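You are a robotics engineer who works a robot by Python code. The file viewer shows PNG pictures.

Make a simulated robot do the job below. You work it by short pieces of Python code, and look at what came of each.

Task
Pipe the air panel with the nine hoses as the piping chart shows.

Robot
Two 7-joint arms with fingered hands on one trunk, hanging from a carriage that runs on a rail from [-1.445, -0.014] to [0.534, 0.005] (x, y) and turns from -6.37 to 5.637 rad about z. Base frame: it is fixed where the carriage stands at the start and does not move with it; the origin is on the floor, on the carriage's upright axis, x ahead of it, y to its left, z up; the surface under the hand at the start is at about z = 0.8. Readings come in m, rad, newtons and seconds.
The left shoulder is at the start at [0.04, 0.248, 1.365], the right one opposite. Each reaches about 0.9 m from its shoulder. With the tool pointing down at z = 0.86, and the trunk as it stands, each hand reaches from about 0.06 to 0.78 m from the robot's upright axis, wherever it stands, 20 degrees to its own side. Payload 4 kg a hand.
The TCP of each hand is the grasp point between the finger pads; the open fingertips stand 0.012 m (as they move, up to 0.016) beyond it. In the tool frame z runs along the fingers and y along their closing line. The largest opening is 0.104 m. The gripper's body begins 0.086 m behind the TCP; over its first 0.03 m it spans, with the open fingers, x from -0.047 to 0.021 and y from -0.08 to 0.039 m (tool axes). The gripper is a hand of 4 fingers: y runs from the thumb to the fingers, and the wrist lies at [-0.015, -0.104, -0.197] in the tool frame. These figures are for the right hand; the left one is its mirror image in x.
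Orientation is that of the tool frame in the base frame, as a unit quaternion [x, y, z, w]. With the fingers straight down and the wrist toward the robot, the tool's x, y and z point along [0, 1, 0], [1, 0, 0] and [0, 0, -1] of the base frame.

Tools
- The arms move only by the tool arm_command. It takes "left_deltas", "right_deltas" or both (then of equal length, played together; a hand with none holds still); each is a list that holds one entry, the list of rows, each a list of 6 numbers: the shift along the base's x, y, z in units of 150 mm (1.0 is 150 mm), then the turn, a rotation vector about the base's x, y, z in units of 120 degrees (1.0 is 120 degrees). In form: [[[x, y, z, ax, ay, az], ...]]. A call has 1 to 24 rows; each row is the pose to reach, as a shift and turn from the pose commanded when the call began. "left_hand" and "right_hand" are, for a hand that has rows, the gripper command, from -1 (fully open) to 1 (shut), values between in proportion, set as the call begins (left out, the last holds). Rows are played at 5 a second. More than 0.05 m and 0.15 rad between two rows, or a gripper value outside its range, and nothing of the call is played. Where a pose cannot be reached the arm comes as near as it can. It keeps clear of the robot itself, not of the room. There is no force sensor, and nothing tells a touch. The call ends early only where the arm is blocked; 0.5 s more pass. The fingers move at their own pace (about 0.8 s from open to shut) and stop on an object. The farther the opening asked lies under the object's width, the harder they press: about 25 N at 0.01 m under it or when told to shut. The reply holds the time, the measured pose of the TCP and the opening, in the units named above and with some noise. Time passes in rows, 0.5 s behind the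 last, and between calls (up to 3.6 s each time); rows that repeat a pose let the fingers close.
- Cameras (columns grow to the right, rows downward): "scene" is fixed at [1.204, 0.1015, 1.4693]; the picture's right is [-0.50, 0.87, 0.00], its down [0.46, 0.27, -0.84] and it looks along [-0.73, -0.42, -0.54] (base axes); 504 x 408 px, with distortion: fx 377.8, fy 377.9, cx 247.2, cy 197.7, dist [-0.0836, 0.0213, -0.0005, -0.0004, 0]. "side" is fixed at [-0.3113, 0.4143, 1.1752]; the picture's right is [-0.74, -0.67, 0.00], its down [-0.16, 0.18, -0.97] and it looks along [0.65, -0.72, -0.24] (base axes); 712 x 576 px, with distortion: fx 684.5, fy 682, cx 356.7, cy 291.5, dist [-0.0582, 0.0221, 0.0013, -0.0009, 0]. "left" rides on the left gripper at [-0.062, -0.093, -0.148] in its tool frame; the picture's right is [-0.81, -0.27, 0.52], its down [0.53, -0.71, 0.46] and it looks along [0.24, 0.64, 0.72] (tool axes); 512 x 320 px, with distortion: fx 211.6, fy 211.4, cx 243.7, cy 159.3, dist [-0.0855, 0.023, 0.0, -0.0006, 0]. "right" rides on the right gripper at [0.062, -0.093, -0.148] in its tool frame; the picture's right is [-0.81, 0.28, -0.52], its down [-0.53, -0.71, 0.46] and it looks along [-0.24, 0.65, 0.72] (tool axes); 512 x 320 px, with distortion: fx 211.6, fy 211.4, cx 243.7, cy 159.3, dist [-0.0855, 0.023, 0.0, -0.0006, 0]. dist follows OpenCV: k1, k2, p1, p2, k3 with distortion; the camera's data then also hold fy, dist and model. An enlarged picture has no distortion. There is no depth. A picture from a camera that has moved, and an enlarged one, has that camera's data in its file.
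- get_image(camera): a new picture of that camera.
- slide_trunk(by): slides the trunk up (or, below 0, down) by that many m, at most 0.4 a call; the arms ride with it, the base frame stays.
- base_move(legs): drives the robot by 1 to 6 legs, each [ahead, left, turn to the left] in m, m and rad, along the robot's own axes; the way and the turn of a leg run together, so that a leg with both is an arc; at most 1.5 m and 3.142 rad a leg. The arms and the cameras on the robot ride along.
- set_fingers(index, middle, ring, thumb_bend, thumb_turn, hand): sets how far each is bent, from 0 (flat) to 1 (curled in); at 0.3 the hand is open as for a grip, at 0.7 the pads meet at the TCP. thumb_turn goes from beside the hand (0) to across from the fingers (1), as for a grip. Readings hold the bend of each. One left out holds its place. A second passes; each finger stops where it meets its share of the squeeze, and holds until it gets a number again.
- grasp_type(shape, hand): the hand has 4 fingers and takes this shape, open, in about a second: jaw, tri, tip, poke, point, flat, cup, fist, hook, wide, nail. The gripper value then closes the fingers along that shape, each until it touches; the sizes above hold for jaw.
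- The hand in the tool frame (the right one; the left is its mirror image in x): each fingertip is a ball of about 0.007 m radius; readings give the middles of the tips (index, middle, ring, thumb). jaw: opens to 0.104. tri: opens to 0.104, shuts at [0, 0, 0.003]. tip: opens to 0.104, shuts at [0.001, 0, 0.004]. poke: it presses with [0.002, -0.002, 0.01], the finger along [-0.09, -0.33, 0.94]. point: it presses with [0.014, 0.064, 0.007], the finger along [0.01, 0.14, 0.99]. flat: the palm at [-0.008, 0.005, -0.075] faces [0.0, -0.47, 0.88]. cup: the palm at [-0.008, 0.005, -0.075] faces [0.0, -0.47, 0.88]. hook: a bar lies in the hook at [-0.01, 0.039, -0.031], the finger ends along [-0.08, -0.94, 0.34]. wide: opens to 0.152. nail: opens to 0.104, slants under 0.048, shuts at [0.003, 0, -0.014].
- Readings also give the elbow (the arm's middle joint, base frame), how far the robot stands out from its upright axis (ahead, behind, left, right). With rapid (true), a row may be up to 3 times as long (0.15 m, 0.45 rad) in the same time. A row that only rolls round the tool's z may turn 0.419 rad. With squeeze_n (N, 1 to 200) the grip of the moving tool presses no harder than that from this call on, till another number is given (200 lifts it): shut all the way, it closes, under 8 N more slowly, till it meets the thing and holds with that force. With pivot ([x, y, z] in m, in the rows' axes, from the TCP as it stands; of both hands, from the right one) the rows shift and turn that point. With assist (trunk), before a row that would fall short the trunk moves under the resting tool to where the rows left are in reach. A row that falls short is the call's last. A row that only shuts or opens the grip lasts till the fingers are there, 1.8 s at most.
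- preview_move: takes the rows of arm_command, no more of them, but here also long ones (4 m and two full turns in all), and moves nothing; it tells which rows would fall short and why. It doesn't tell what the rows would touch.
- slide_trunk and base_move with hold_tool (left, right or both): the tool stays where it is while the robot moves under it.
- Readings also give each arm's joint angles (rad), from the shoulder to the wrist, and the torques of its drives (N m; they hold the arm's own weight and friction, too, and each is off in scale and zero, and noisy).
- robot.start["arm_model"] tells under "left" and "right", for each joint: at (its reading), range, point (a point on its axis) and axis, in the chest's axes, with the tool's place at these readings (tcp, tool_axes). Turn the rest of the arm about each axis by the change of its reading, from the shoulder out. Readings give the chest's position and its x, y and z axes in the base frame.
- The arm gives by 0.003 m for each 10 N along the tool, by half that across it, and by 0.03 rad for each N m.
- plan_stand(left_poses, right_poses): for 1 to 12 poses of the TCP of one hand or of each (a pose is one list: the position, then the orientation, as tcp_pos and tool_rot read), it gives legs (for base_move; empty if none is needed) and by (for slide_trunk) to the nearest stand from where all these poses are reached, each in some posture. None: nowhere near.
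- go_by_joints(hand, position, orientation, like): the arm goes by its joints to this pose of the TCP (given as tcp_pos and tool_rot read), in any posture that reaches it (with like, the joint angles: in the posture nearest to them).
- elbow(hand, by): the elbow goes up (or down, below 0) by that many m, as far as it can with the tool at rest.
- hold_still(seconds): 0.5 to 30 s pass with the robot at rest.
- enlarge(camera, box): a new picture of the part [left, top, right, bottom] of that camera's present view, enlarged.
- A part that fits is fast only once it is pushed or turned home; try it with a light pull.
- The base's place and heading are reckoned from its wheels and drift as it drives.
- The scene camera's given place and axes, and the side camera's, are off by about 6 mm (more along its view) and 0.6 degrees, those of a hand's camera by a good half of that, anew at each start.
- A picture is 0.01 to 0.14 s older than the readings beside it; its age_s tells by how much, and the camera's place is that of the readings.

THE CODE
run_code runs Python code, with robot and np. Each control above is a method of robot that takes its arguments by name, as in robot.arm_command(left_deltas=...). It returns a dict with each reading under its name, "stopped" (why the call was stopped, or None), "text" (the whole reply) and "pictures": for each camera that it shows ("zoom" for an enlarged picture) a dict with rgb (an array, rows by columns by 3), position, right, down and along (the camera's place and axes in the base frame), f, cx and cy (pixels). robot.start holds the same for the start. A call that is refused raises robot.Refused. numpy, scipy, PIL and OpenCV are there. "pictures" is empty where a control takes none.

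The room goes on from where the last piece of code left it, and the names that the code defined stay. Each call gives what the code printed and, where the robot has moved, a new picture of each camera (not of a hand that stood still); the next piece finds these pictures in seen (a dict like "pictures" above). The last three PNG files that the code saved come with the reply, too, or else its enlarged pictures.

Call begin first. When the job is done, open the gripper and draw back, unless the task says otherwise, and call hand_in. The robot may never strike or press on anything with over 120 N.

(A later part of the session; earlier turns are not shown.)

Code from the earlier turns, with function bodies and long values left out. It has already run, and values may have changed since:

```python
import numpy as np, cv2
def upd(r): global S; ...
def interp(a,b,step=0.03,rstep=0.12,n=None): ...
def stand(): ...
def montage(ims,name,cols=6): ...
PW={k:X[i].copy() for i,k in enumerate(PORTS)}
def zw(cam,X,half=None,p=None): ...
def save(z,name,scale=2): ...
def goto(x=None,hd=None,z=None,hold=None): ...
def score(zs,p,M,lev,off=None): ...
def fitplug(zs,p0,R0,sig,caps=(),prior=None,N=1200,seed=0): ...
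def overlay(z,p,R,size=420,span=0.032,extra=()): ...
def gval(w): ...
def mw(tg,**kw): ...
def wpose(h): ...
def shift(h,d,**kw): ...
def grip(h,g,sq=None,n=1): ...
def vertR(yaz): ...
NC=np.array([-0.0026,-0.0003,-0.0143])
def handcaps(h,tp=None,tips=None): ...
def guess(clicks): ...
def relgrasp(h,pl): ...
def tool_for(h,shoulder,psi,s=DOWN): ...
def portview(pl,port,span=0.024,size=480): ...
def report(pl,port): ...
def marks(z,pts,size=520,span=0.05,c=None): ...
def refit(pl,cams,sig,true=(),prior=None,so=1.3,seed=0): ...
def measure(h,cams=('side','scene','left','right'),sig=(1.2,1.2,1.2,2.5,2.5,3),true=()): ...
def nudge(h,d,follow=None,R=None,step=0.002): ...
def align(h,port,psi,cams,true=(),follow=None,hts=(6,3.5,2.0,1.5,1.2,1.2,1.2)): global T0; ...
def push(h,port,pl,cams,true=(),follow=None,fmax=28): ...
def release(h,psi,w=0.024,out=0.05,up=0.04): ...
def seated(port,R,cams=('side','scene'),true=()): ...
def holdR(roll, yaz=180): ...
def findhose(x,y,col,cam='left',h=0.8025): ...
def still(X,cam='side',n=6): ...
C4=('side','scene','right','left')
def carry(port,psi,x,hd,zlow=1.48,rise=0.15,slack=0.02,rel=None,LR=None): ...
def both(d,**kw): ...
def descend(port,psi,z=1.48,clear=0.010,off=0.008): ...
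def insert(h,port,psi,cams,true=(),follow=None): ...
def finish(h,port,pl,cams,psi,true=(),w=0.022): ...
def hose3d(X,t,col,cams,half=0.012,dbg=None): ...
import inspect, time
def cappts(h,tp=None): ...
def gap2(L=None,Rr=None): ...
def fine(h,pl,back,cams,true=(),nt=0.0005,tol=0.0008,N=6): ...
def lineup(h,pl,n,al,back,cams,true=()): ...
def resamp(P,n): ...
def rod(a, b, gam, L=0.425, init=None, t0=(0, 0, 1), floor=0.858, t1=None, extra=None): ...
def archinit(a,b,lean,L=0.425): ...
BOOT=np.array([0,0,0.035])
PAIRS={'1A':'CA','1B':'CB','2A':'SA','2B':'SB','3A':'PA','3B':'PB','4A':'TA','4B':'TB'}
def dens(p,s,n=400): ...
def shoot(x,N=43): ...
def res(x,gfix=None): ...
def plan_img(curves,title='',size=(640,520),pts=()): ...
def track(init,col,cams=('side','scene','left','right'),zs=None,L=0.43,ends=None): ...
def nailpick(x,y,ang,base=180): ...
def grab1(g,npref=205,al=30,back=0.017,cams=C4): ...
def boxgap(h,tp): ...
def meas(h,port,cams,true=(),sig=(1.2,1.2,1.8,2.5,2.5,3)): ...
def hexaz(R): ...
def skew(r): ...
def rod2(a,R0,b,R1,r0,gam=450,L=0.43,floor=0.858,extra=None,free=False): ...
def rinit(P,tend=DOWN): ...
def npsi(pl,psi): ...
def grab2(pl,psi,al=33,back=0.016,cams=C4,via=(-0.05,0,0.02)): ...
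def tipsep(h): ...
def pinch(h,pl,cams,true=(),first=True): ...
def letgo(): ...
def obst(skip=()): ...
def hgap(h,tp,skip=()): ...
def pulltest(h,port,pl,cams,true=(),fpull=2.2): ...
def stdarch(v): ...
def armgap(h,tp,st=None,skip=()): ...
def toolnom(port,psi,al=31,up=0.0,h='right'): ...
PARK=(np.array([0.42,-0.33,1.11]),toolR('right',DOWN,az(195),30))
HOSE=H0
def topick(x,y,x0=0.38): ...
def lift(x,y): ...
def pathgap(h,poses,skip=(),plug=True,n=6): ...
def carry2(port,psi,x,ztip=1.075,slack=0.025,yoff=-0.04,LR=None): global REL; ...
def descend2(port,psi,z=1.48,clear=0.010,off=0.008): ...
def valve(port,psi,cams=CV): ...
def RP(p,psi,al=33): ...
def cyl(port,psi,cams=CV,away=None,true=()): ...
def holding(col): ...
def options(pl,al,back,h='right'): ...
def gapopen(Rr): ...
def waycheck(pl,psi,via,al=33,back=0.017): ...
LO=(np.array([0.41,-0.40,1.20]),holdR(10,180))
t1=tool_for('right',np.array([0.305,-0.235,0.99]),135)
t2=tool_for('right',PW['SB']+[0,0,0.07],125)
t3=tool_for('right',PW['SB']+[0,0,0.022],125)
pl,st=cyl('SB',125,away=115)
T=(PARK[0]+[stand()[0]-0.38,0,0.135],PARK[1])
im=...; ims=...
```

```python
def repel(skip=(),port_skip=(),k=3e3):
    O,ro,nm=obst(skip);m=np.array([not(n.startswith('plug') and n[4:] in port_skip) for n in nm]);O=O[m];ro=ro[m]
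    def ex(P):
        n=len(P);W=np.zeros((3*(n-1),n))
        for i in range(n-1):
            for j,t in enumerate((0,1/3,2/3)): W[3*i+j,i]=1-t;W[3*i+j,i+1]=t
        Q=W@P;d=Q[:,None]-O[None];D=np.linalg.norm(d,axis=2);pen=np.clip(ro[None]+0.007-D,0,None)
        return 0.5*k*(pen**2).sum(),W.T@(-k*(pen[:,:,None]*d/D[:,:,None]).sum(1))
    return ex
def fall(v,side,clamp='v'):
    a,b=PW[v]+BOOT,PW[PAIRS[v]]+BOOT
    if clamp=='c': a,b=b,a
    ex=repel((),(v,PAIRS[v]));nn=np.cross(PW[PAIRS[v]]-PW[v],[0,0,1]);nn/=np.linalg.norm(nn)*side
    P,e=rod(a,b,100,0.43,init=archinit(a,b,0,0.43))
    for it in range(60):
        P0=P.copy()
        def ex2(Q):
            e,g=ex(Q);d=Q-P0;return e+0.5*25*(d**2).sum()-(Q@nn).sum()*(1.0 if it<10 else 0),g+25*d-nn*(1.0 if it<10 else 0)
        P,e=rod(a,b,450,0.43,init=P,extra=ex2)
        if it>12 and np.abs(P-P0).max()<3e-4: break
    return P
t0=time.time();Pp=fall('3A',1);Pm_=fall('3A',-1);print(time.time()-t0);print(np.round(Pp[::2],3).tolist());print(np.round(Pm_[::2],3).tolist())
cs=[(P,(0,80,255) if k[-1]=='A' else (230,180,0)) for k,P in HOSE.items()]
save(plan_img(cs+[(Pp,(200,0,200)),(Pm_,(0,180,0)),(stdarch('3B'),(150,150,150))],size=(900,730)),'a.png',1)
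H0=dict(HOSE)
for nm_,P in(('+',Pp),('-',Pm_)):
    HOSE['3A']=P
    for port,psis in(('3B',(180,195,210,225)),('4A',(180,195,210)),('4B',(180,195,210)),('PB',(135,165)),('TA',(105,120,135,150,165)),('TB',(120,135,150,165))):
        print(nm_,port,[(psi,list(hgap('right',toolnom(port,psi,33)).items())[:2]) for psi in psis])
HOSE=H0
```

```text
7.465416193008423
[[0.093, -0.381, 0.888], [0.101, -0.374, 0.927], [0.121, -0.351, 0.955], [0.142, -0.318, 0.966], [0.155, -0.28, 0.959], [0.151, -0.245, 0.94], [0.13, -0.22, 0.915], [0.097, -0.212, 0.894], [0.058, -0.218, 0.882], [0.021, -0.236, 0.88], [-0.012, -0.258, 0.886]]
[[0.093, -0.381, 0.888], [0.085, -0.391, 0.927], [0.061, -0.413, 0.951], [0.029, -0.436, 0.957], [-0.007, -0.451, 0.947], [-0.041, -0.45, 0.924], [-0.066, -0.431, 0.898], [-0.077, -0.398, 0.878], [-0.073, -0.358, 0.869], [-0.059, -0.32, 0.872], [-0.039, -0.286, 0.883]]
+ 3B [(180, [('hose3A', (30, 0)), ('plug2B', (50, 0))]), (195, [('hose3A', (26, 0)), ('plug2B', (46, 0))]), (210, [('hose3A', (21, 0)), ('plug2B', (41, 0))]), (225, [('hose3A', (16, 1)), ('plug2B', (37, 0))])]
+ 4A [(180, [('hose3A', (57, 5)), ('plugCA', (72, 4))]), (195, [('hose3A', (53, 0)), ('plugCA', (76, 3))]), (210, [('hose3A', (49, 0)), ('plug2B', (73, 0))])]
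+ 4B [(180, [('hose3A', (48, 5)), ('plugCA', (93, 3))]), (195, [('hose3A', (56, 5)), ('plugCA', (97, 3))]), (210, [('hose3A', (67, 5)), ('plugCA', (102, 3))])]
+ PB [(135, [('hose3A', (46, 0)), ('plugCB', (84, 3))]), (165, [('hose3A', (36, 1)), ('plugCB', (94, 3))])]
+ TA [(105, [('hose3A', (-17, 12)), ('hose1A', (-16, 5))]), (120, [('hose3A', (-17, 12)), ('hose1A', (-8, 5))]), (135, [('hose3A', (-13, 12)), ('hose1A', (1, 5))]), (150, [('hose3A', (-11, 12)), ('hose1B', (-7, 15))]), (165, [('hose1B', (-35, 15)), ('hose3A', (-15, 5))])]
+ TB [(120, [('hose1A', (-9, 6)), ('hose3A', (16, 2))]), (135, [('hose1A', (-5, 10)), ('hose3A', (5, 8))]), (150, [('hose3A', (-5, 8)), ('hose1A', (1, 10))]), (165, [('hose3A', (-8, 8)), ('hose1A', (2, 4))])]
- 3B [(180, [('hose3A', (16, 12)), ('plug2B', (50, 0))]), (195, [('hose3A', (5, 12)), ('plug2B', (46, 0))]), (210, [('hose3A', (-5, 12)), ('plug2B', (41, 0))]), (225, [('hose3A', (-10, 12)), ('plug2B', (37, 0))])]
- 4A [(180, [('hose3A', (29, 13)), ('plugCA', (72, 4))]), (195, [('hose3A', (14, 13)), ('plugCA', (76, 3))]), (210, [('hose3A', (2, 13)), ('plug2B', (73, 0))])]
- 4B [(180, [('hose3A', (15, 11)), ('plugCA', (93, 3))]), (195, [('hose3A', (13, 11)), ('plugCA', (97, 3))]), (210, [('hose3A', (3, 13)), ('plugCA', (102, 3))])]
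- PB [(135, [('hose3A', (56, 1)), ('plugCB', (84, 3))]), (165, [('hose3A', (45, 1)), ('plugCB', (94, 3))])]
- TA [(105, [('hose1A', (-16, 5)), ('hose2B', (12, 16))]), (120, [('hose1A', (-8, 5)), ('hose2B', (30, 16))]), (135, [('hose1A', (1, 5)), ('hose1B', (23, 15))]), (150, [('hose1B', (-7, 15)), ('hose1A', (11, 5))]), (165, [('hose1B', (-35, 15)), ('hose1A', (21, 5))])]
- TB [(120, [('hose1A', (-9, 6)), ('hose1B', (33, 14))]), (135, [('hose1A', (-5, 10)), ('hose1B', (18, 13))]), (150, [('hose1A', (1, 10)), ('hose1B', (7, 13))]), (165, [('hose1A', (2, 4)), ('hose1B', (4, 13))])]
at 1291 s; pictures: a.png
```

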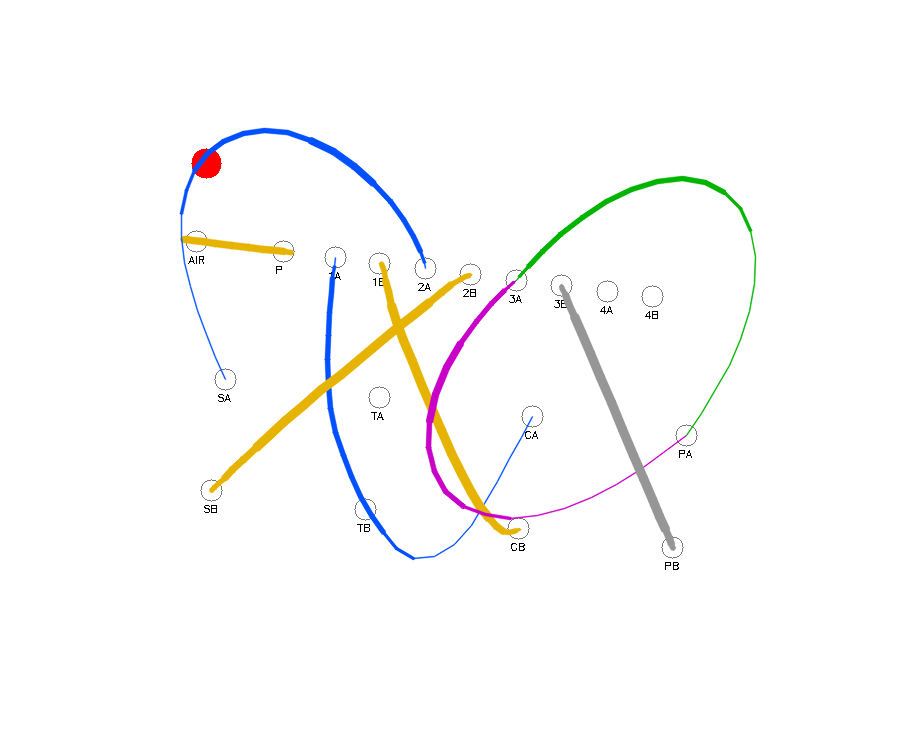

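```python
grip('left',gval(0.014),n=5)
x,ang=findhose(0.588,-0.308,'A')
nailpick(x+0.0015,-0.308,ang)
print(holding('A'))
```

```text
left open 0.0139 [[-0.0027, 0.0137, -0.0146], [-0.003, -0.0152, -0.0152]] dev [-0.1  0.2  0.1]
hose x 0.5899 dir -3.9 n 20
left at [ 0.5929 -0.311   0.8003] err mm [ 0.9 -0.1  0.5] deg [ 0.17 -0.32  0.11] open 0.0138
z 0.7984 lag 0.1 [-1.  -0.2 -2.5]
z 0.7966 lag 0.3 [-0.1 -0.3 -1.3]
z 0.7959 lag 1.6 [-0.1  0.6  2. ]
z 0.7940 lag 1.7 [-0.7  0.7  4.5]
left open 0.0002 [[-0.0045, 0.0034, -0.0141], [-0.0026, -0.0123, -0.0149]] dev [-0.3 -0.1  0.4]
left at [ 0.5931 -0.3114  0.8523] err mm [ 2.1 -0.7 -2.1] deg [ 0.01 -0.16  0.08] open 0.0002
[-0.0045, 0.0034, -0.0141] [-0.0026, -0.0123, -0.0149]
hose at nails 0.31
True
at 1302 s; pictures: scene, left, side, a.png
```

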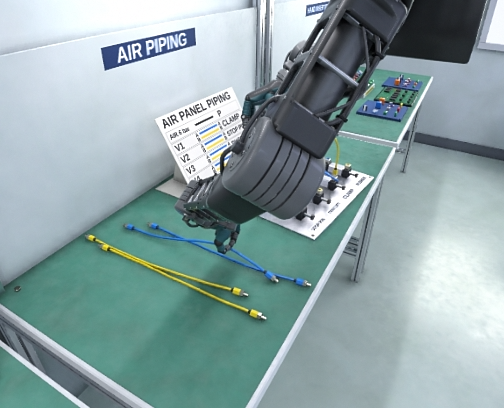

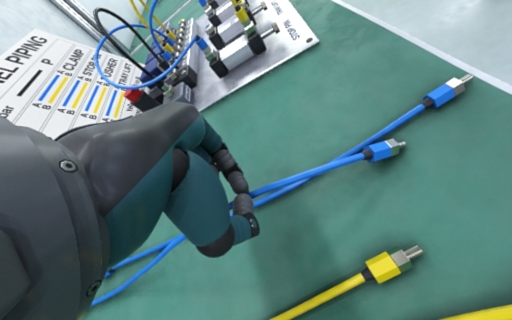

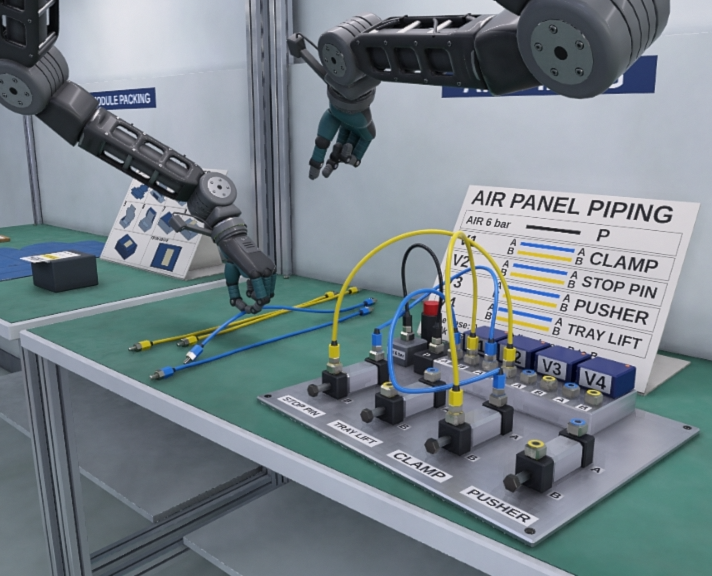

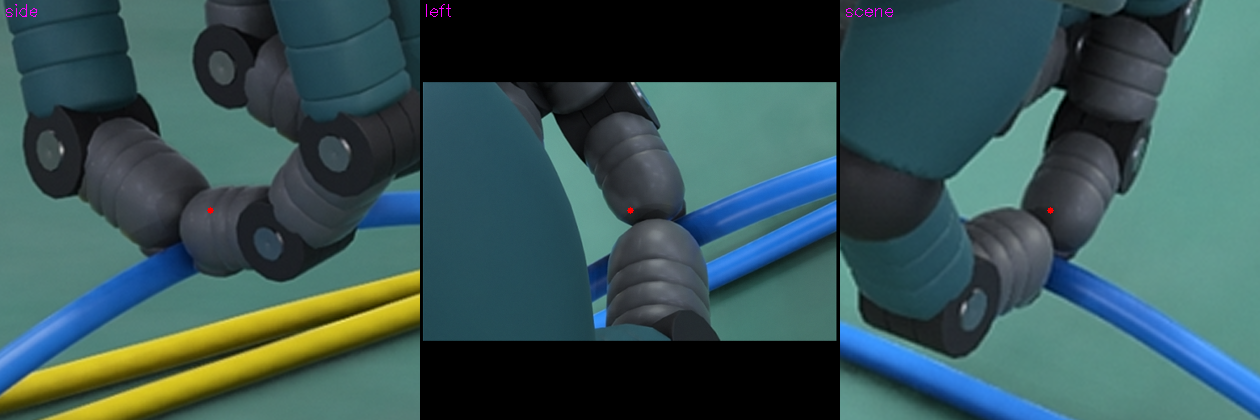

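```python
lift(0.592,-0.308);print(holding('A'))
p,R=wpose('left');c=p+R.apply(NC)
montage([marks(zw(k,c),[c],span=0.035,size=420) for k in('side','left','scene')],'a.png',3)
```

```text
[ 0.6005 -0.2918  1.2402] [-0.0045, 0.0034, -0.0141] [-0.0026, -0.0123, -0.0149]
hose at nails 0.47
True
at 1333 s; pictures: scene, left, side, a.png
```

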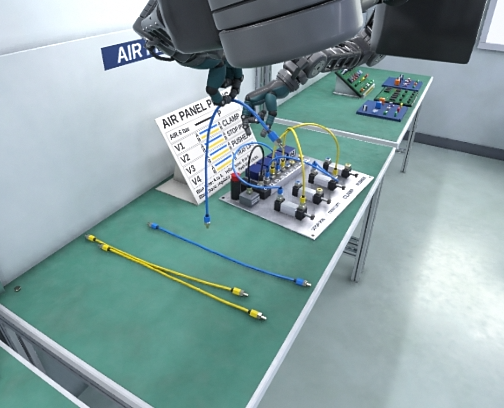

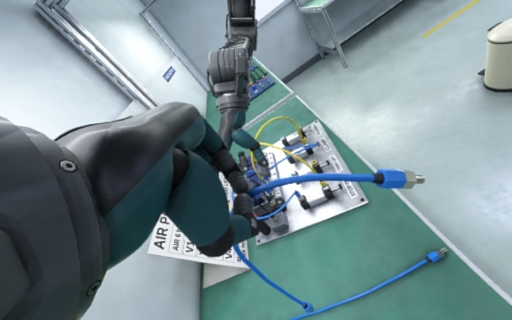

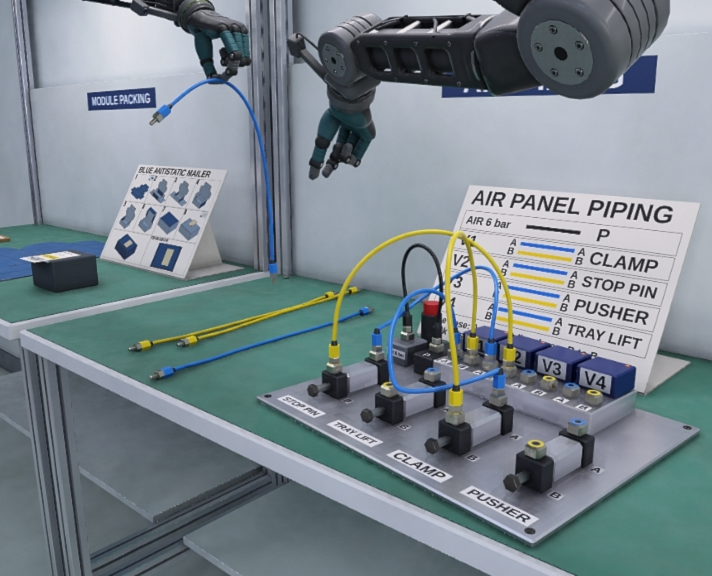

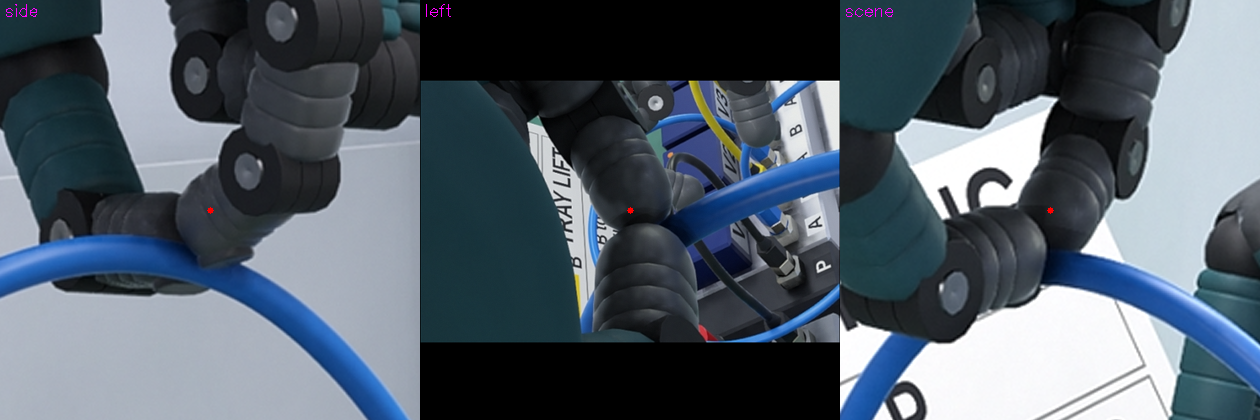

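```python
g=guess({'side':((273,262),(274,286)),'scene':((207,214),(207,229)),'left':((305,303),(313,311))})
pl,ok=grab1(g)
for psi in(195,207,215): print(psi,hgap('right',toolnom('3A',psi)),hgap('right',toolnom('3A',psi,up=0.04)))
```

```text
guess [ 0.5965 -0.3741  0.8932] [ 0.0605 -0.0634 -0.9962] 0.0453588249299974 [0.0006 0.0026 0.0022 0.0003 0.0009 0.0007]
motion px 0
plug [ 0.596  -0.3735  0.909 ] axis [-0.0233 -0.0505 -0.9985] [('side', 21.3, [0.0, -0.1]), ('scene', 30.0, [-0.0, 0.1]), ('right', 25.4, [0.3, 0.4]), ('left', 25.0, [0.3, -1.2])]
psi 199.81209858440502
right [ 0.33  0.09 -1.21  1.31 -0.07 -0.6   1.26] err 0.0 margin 0.49 elbow [ 0.15 -0.17  1.2 ]
right at [ 0.5611 -0.3843  0.9312] err mm [-1.6  0.9  1.4] deg [-0.12 -0.08 -0.2 ] open 0.0255
plug [ 0.596  -0.3735  0.9092] axis [-0.0206 -0.057  -0.9982] [('side', 20.2, [0.0, -0.0]), ('scene', 30.1, [-0.0, -0.0]), ('right', 20.5, [-1.4, 0.7]), ('left', 23.2, [0.3, -1.2])]
plug [ 0.5965 -0.3735  0.909 ] axis [-0.0089 -0.0544 -0.9985] [('side', 7.3, [-0.0, 0.0]), ('scene', 29.1, [-0.1, -0.0]), ('right', 23.4, [-0.5, 0.4]), ('left', 23.0, [0.4, -1.1])]
plug [ 0.5961 -0.3734  0.909 ] axis [-0.0277 -0.0547 -0.9981] [('side', 11.7, [-0.0, 0.0]), ('scene', 31.2, [-0.0, 0.0]), ('right', 14.4, [-0.1, -0.4]), ('left', 24.5, [0.2, -1.3])]
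pinch centre rel. shoulder: back 16.8 n 0.1 y -0.6 | alpha 30.8 skew -0.4 roll -1.1
right open 0.0078 [[0.0005, 0.0113, 0.003], [0.0002, -0.0132, 0.0033]] dev [ 0.1 -0.1  0. ]
right open 0.0079 [[0.0015, 0.0113, 0.0043], [0.0014, -0.0131, 0.0029]] dev [0. 0. 0.]
right open 0.0067 [[0.001, 0.0115, 0.0036], [-0.0003, -0.0114, 0.0031]] dev [0. 0. 0.]
plug [ 0.5971 -0.3748  0.9092] axis [-0.0298 -0.0443 -0.9986] [('side', 12.0, [-0.0, -0.0]), ('scene', 19.5, [-0.0, 0.0]), ('right', 5.2, [-0.2, -0.6]), ('left', 10.3, [0.3, -1.3])]
pinch centre rel. shoulder: back 16.3 n 0.7 y -1.7 | alpha 30.9 skew -1.0 roll 3.2
OK
195 {'plug2B': (15, 0), 'hose2B': (25, 0), 'plug2A': (46, 0)} {'hose2B': (20, 0), 'plug2B': (26, 0), 'hose2A': (52, 0)}
207 {'plug2B': (12, 0), 'hose2B': (22, 0), 'plug2A': (43, 0)} {'hose2B': (17, 0), 'plug2B': (25, 0), 'hose2A': (50, 0)}
215 {'plug2B': (11, 0), 'hose2B': (20, 0), 'plug2A': (42, 0)} {'hose2B': (16, 0), 'plug2B': (24, 0), 'hose2A': (48, 0)}
at 1343 s; pictures: scene, right, side, a.png
```

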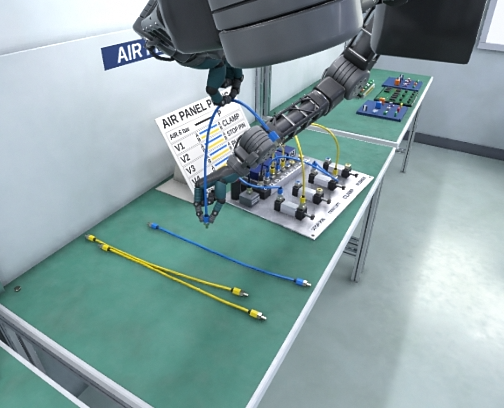

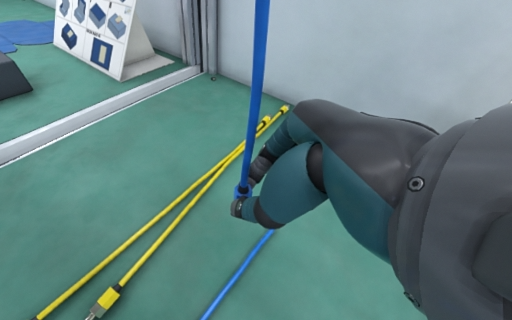

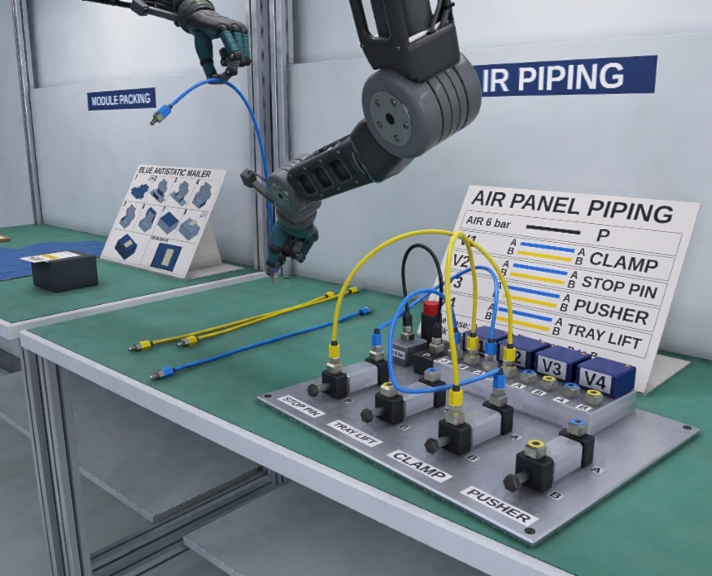

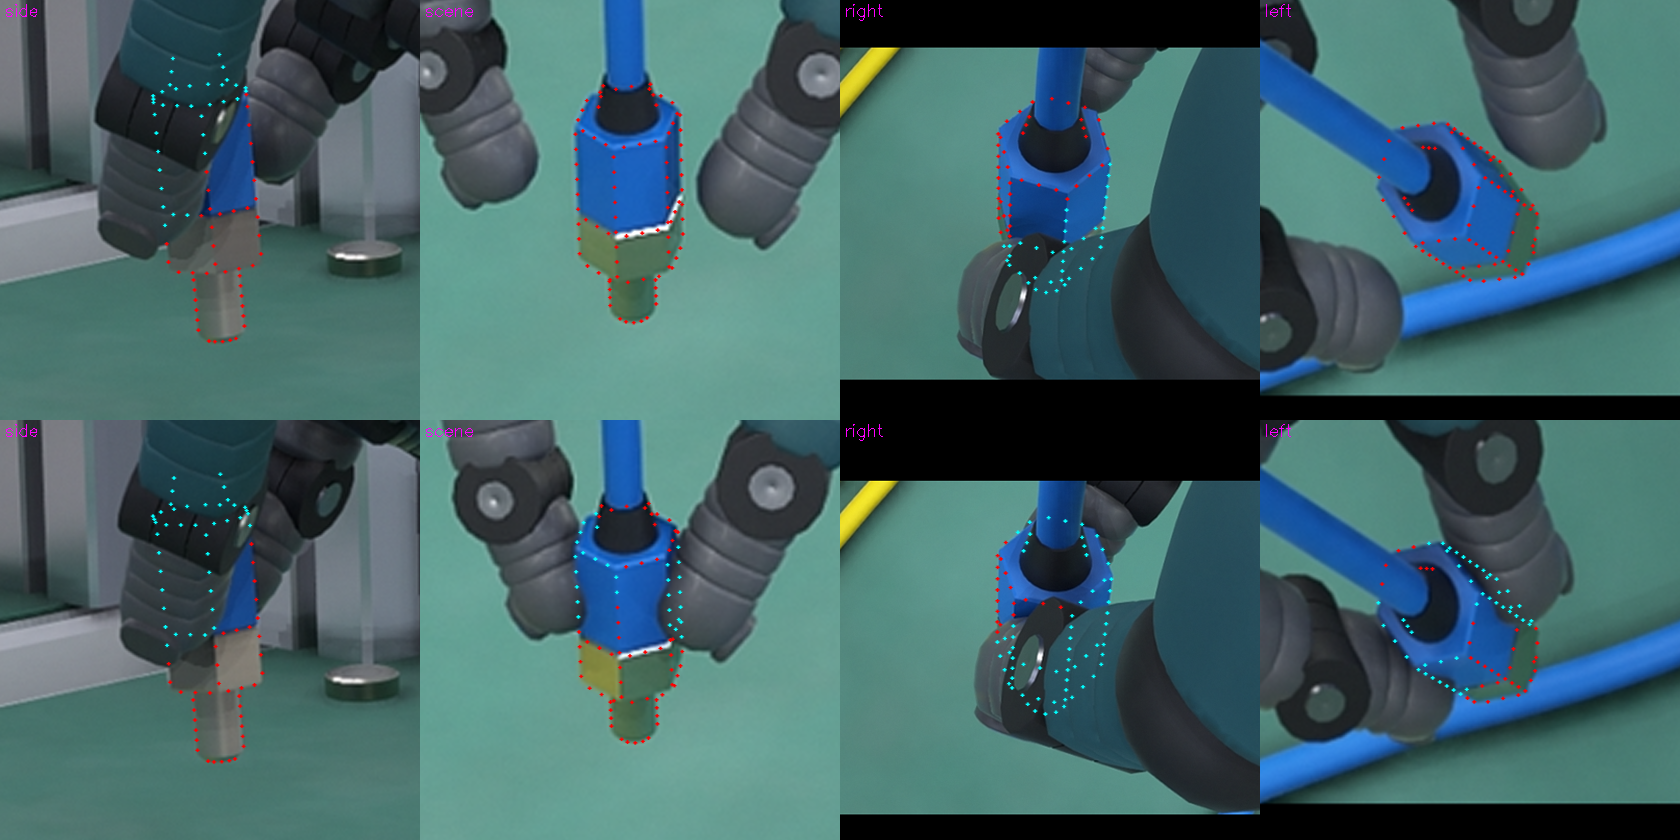

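```python
if carry2('3A',207,-0.01): pl=descend2('3A',207)
d,n=relgrasp('right',pl)
```

```text
stand [  0.3816 -85.0317   1.6324] [0.3811, 0.0031, -1.486]
along (80, 'hoseP', 'part', 18, 'leg', 0)
stand [  0.0002 -85.1355   1.6331] [0.0035, 0.0015, -1.485]
down (13, 'plug2B', 'part', 0, 'leg', 2)
right at [ 0.0835 -0.3797  1.1071] err mm [1.  0.3 1.2] deg [ 0.31 -0.21  0.16] open 0.0066
left at [ 0.0893 -0.2985  1.3921] err mm [ 1.1 -0.  -0.4] deg [-0.06  0.08  0.17] open 0.0002
stand [  0.0001 -85.1298   1.4803] [0.003, 0.0014, -1.485]
right at [ 0.0899 -0.3812  0.8946] err mm [-0.5 -0.3  0.3] deg [0.13 0.34 0.27] open 0.0066
left at [ 0.0957 -0.2997  1.1804] err mm [-0.4 -0.3 -0.5] deg [-0.01  0.01 -0.08] open 0.0002
plug [ 0.091  -0.3796  0.8756] axis [-0.0146  0.024  -0.9996] [('side', 16.2, [-0.0, 0.0]), ('scene', 16.0, [-0.0, 0.0]), ('left', 14.4, [0.1, -0.8]), ('right', 4.4, [0.2, -0.1])]
== tip-port mm x -1.78 y 1.53 z 10.26 | tilt x -0.8 y 1.4 deg | shoulder gap 22.25
pinch centre rel. shoulder: back 17.5 n 0.0 y 0.5 | alpha 30.8 skew -2.3 roll 2.2
at 1360 s; pictures: scene, right, left, side, a.png
```

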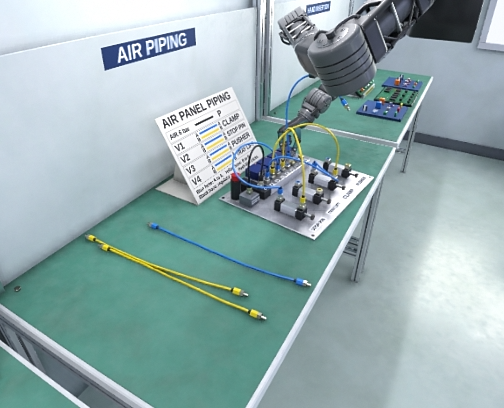

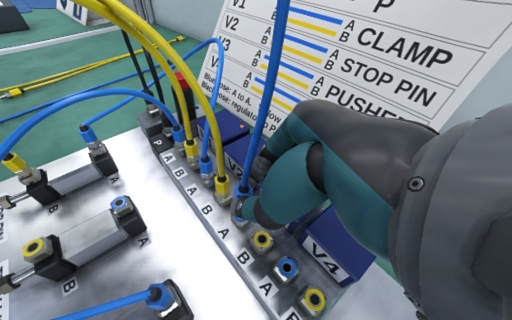

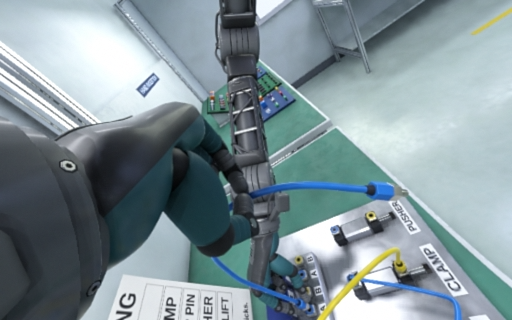

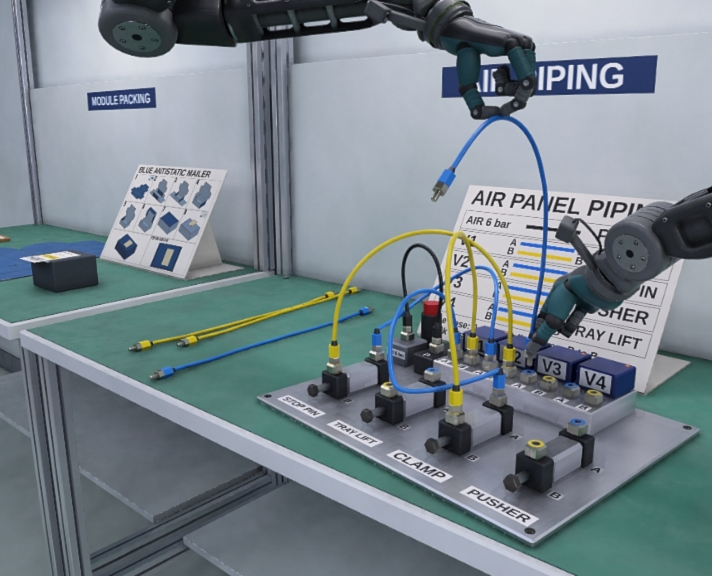

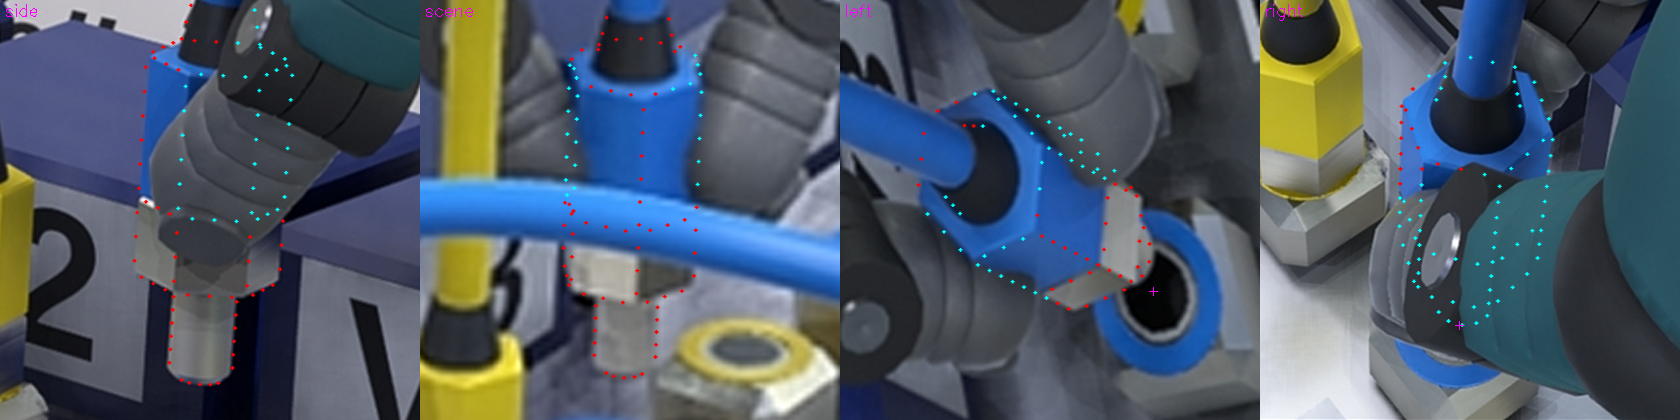

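```python
def hosecaps(X,zs):
    C=[]
    for k,P in HOSE.items():
        for a,b in zip(P[1:-2],P[2:-1]):
            m=(a+b)/2
            for z in zs:
                v=X-z['position'];v/=np.linalg.norm(v)
                if np.linalg.norm(np.cross(m-X,v))<0.045 and (m-X)@v<-0.015: C.append((a,b,0.0035));break
    return C
def refit_z(pl,zs,sig,prior=None,so=1.3,seed=0):
    caps=handcaps('left')+handcaps('right')+hosecaps(pl[0],zs)
    for z in zs: z['so']=so if z['loose'] else 0.2
    p,R,sc=fitplug(zs,pl[0],pl[1],sig,caps,prior,seed=seed);again=False
    for z in zs:
        if z['loose']:
            g=np.arange(-4,4.1,0.25);o=np.array([(a,b) for a in g for b in g]);n=len(o)
            s=score([z],np.tile(p,(n,1)),np.tile(R.as_matrix(),(n,1,1)),1,o)-0.6*((o/so)**2).sum(1);b=o[s.argmax()]
            if np.abs(b-z['off']).max()>0.5: again=True;z['off']=b
    if again:
        o0=[z['off'].copy() for z in zs];z2=[]
        for z,o in zip(zs,o0):
            q=dict(z)
            if z['loose']: q['cx']+=o[0]*z['mm'];q['cy']+=o[1]*z['mm'];q['so']=0.4
            z2.append(q)
        p,R,sc=fitplug(z2,p,R,(0.5,0.5,0.5,1.5,1.5,2),caps,prior,N=600)
        for z,q,o in zip(zs,z2,o0): z['off']=q['off']+(o if z['loose'] else 0)
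        sc=[(a,b,np.round(z['off'],1).tolist()) for (a,b,c),z in zip(sc,zs)]
    print('plug',p,'axis',R.as_matrix()[:,2],sc);return p,R,[overlay(z,p,R) for z in zs],zs
pl,st=valve('3A',207)
```

```text
tip -0.25  0.62   5.15 tilt  0.7  0.1  [('side', 14.8, [-0.1, 0.0]), ('scene', 17.8, [-0.1, -0.0]), ('left', 13.9, [-0.4, -2.1])]
   tip  1.16  0.08   3.49 tilt  0.1  0.2  [('side', 15.5, [-0.1, 0.0]), ('scene', 17.8, [-0.0, -0.0]), ('left', 14.6, [-0.1, -2.1])]
   tip -0.19 -0.70   2.67 tilt  0.2 -0.3  [('side', 15.7, [-0.0, -0.0]), ('scene', 15.8, [0.0, 0.0]), ('left', 14.3, [-0.4, -0.3])]
   tip -0.09 -0.56   1.33 tilt  0.1 -0.1  [('side', 15.9, [-0.0, 0.0]), ('scene', 15.4, [-0.0, -0.0]), ('left', 14.6, [0.5, -1.6])]
   tip  0.11 -0.49   1.30 tilt  0.2  0.0  [('side', 16.0, [-0.0, -0.0]), ('scene', 14.3, [-0.1, -0.1]), ('left', 13.9, [0.5, -1.6])]
cmd [-0.1  0.4 -3.3] moved [ 0.8  0.5 -3.5] F [ 1.1 -1.4 -0.3]   tip -0.08  0.09  -1.67 tilt  0.1 -0.2  [('side', 14.7, [0.0, -0.0]), ('scene', 12.7, [-0.0, 0.0]), ('left', 12.0, [0.6, -0.7])]
cmd [ 0.1 -0.1 -2.5] moved [-1.6  0.2 -1.1] F [-0.9 -0.3  3.7]   tip -0.44  0.75  -2.85 tilt -1.8  0.7  [('side', 13.1, [-0.0, 0.0]), ('scene', 11.4, [-0.0, -0.0]), ('left', 12.1, [0.3, -0.6])]
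cmd [-0.3 -0.3 -3. ] moved [ 2.6 -1.7 -2.8] F [-2.3 -0.2  5.6]   tip -0.10  0.01  -5.50 tilt -0.8 -0.2  [('side', 13.1, [-0.0, 0.0]), ('scene', 10.8, [-0.0, -0.0]), ('left', 12.9, [0.9, -1.0])]
cmd [-0.2 -0.1 -3. ] moved [-1.3  1.6 -1. ] F [-0.7 -0.4  6.8]   tip -0.21  0.11  -5.86 tilt -1.6  0.7  [('side', 12.4, [-0.0, 0.1]), ('scene', 11.3, [-0.1, 0.0]), ('left', 11.5, [1.1, -1.3])]
cmd [-0.4  0.2 -3. ] moved [ 0.7 -2.9 -1. ] F [-0.3 -1.2  9.6]   tip -0.31  0.03  -7.37 tilt -2.1 -0.0  [('side', 12.7, [-0.1, 0.1]), ('scene', 11.2, [-0.1, -0.1]), ('left', 11.6, [1.2, -1.9])]
cmd [-0.5 -0.  -3. ] moved [-1.   2.1 -0.5] F [-0.6 -1.  12.3]   tip -0.05 -0.19  -7.74 tilt -0.3 -0.4  [('side', 11.8, [-0.0, 0.1]), ('scene', 11.9, [-0.1, -0.1]), ('left', 9.8, [1.0, -1.7])]
cmd [-0.1 -0.  -3. ] moved [-0.2  0.  -4.4] F [-1.7 -0.4 11.8]   tip -0.33  0.22 -12.56 tilt -0.5  0.5  [('side', 11.8, [-0.0, -0.0]), ('scene', 13.3, [-0.1, -0.0]), ('left', 8.7, [1.0, -1.8])]
home
seat F [-4.1  2.1 17. ]   tip -0.50  0.26 -12.53 tilt -1.1  0.4  [('side', 11.9, [-0.0, -0.0]), ('scene', 13.4, [-0.0, 0.0]), ('left', 9.9, [0.9, -1.9])]
up 6.0 F [-0.3 -0.6  6.2]; up 3.8 F [ 2.4 -2.  -1. ]; up 1.1 F [ 1.8 -1.3 -1.1]; up 1.1 F [ 2.8 -1.5 -3.3]; 
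   tip -0.06  0.04 -12.22 tilt  2.4 -2.2  [('side', 13.2, [0.0, -0.1]), ('scene', 13.6, [0.0, 0.1]), ('left', 11.0, [0.8, -2.3])]
   tip  0.09 -0.06 -12.27 tilt  1.8 -1.3  [('side', 12.9, [0.0, -0.1]), ('scene', 13.6, [-0.0, 0.1]), ('left', 10.0, [0.8, -2.3])]
reseat F [ 0.4 -0.5  3.1] HELD
held
final F [-0.8  0.7  9.2]   tip -0.07  0.33 -12.46 tilt  1.3  0.2  [('side', 13.0, [0.0, -0.0]), ('scene', 12.6, [-0.0, -0.0]), ('left', 9.2, [0.7, -1.9])]
right open 0.0223 [[-0.0002, 0.0188, 0.0045], [-0.0002, -0.0195, 0.003]] dev [-0.9  0.4 -0.9]
3A gap -0.20 plug [ 0.0922 -0.381   0.8532] axis [ 0.0299 -0.0246 -0.9993] [('side', 22.7, [0.1, -0.0]), ('scene', 21.1, [0.1, 0.0]), ('right', 21.1, [0.3, -0.7])]
at 1386 s; pictures: scene, right, left, side, a.png
```

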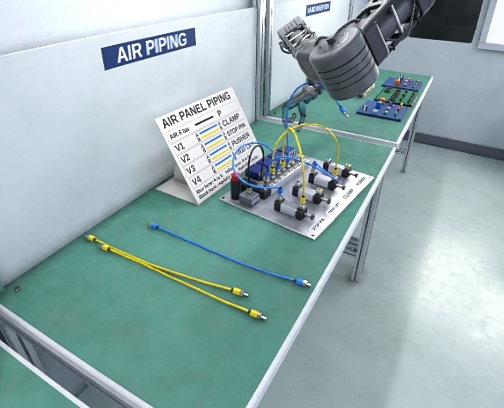

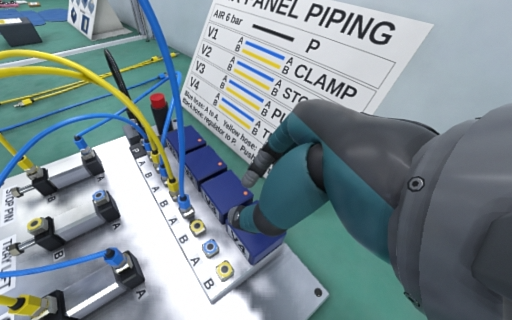

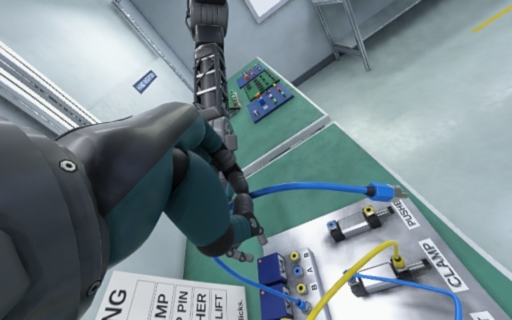

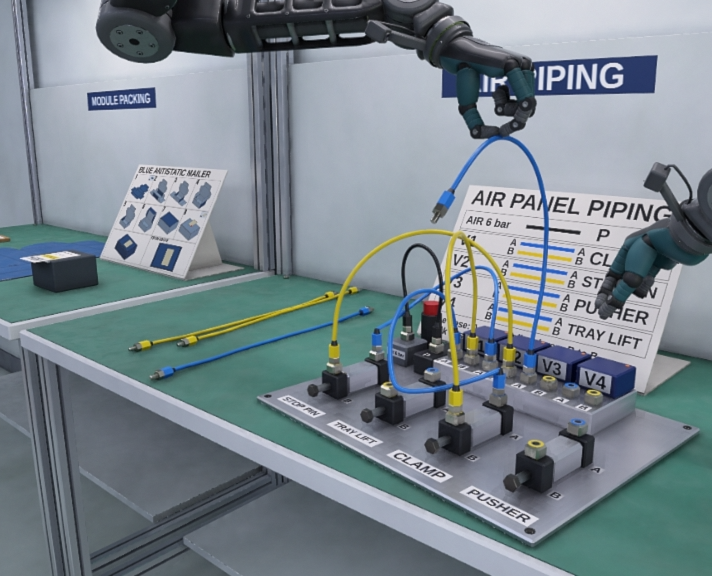

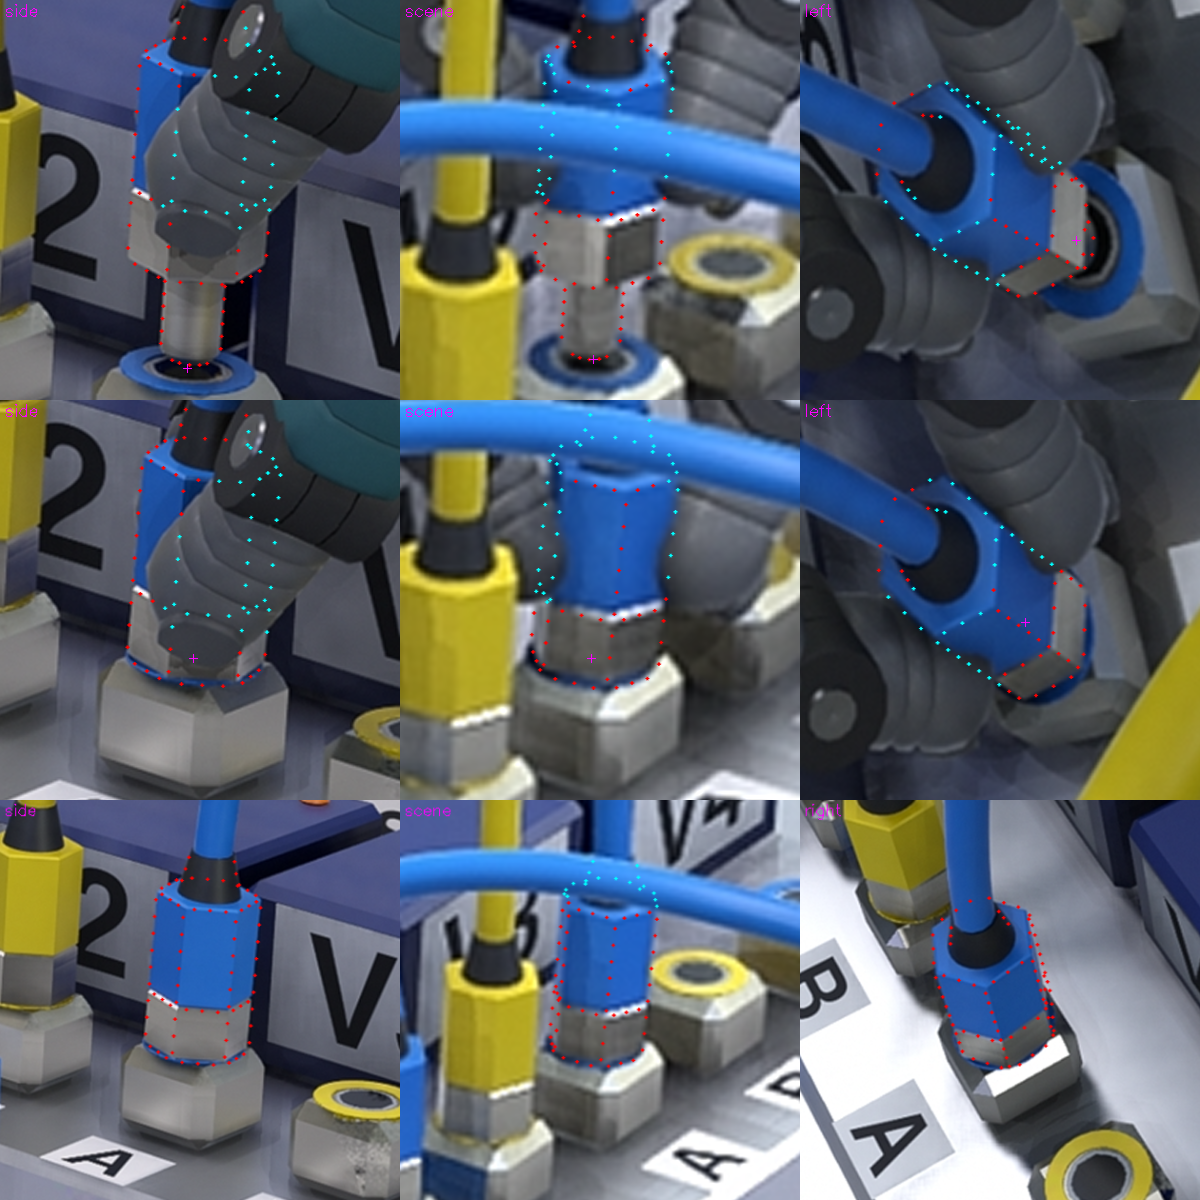

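```python
Lp=(np.array([0.06,-0.32,1.135]),holdR(20,190))
mw({'right':RP((-0.09,-0.38,1.0),200)},step=0.025,quiet=True)
mw({'left':Lp},step=0.008,rstep=0.04)
goto(z=1.54,hold='left')
T=RP((-0.08,-0.28,1.06),180);print(armgap('right',T),gap2(None,T))
mw({'right':T},step=0.025,rstep=0.1)
upd(robot.hold_still(seconds=6))
```

```text
left at [ 0.0591 -0.3208  1.1352] err mm [-1.6 -0.5  0.6] deg [-0.12  0.01  0.06] open 0.0002
stand [  0.0006 -85.1298   1.5381] [0.0022, -0.0013, -1.486]
('err 0.000 margin 0.25 forearm 332 hose1B', [-0.3, 1.0, -0.8, 2.3, -0.4, -0.7, 1.8]) 0.1410481388035395
right at [-0.0807 -0.2791  1.0603] err mm [-1.4  1.3  0.7] deg [ 0.16  0.23 -0.55] open 0.0222
at 1399 s; pictures: scene, right, left, side
```

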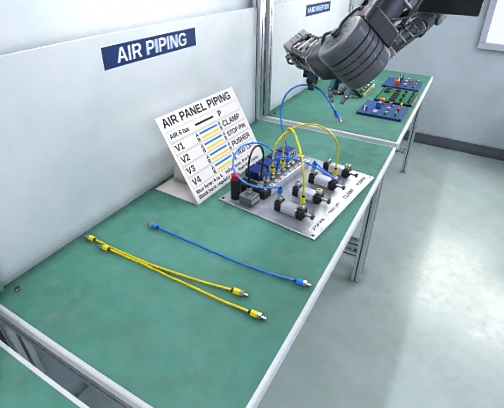

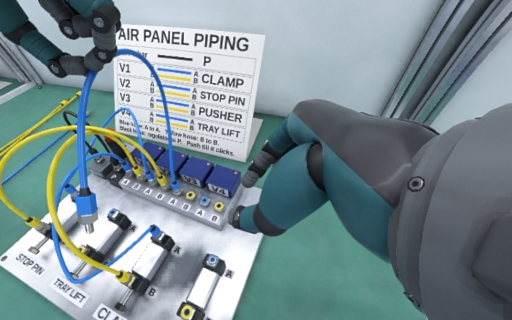

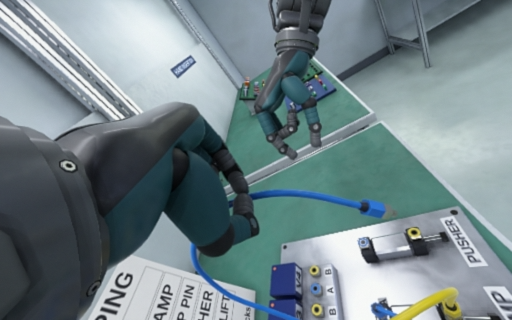

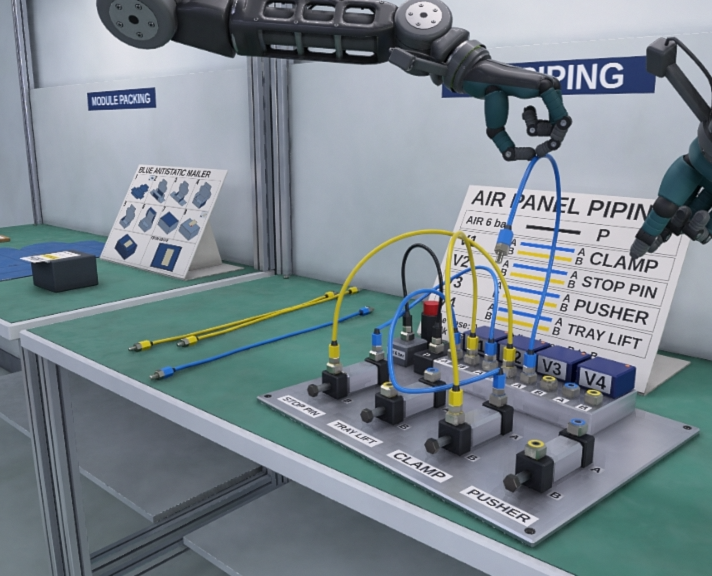

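```python
g=guess({'side':((508,225),(497,262)),'scene':((336,113),(343,124)),'right':((83,188),(90,234))})
still(g[0])
pl=refit(g,C4,(3,3,3,5,5,25));montage(pl[2],'a.png',4)
options(pl,33,0.017)
```

```text
guess [ 0.0522 -0.2138  1.0318] [-0.1156  0.5933 -0.7966] 0.04480292285016521 [0.0035 0.0056 0.0026 0.0027 0.0042 0.0025]
motion px 390
motion px 780
motion px 1
plug [ 0.0533 -0.2245  1.0425] axis [-0.092   0.5764 -0.812 ] [('side', 30.3, [0.1, 0.1]), ('scene', 32.9, [-0.2, -0.1]), ('right', 33.3, [0.3, -0.3]), ('left', 21.4, [-0.7, -2.4])]
psi 106 gap -0.011 ('err 0.000 margin 0.02 forearm 179 hose1B', [-0.4, -0.4, -0.8, 1.7, -1.1, -1.9, 1.9]) {'hose1B': (52, 3), 'hose2B': (147, 5), 'plugCB': (162, 3)} {'hose1B': (76, 3), 'hose2B': (178, 5), 'plugCB': (181, 3)}
psi 226 gap 0.029 ('err 0.000 margin 0.73 forearm 236 hose1B', [0.4, 0.6, -1.2, 1.8, 1.4, -0.9, 0.5]) {'hose1B': (53, 0), 'hose2B': (120, 8), 'hose1A': (147, 11)} {'hose1B': (80, 0), 'hose2B': (124, 2), 'hose1A': (141, 0)}
psi 166 gap 0.033 ('err 0.000 margin 0.40 forearm 230 hose1B', [-0.0, 0.4, -1.0, 2.1, 0.1, -1.5, 1.7]) {'hose1B': (69, 3), 'hose2B': (149, 1), 'hose1A': (152, 0)} {'hose1B': (102, 3), 'hose1A': (171, 0), 'plugCA': (172, 0)}
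at 1412 s; pictures: scene, side, a.png
```

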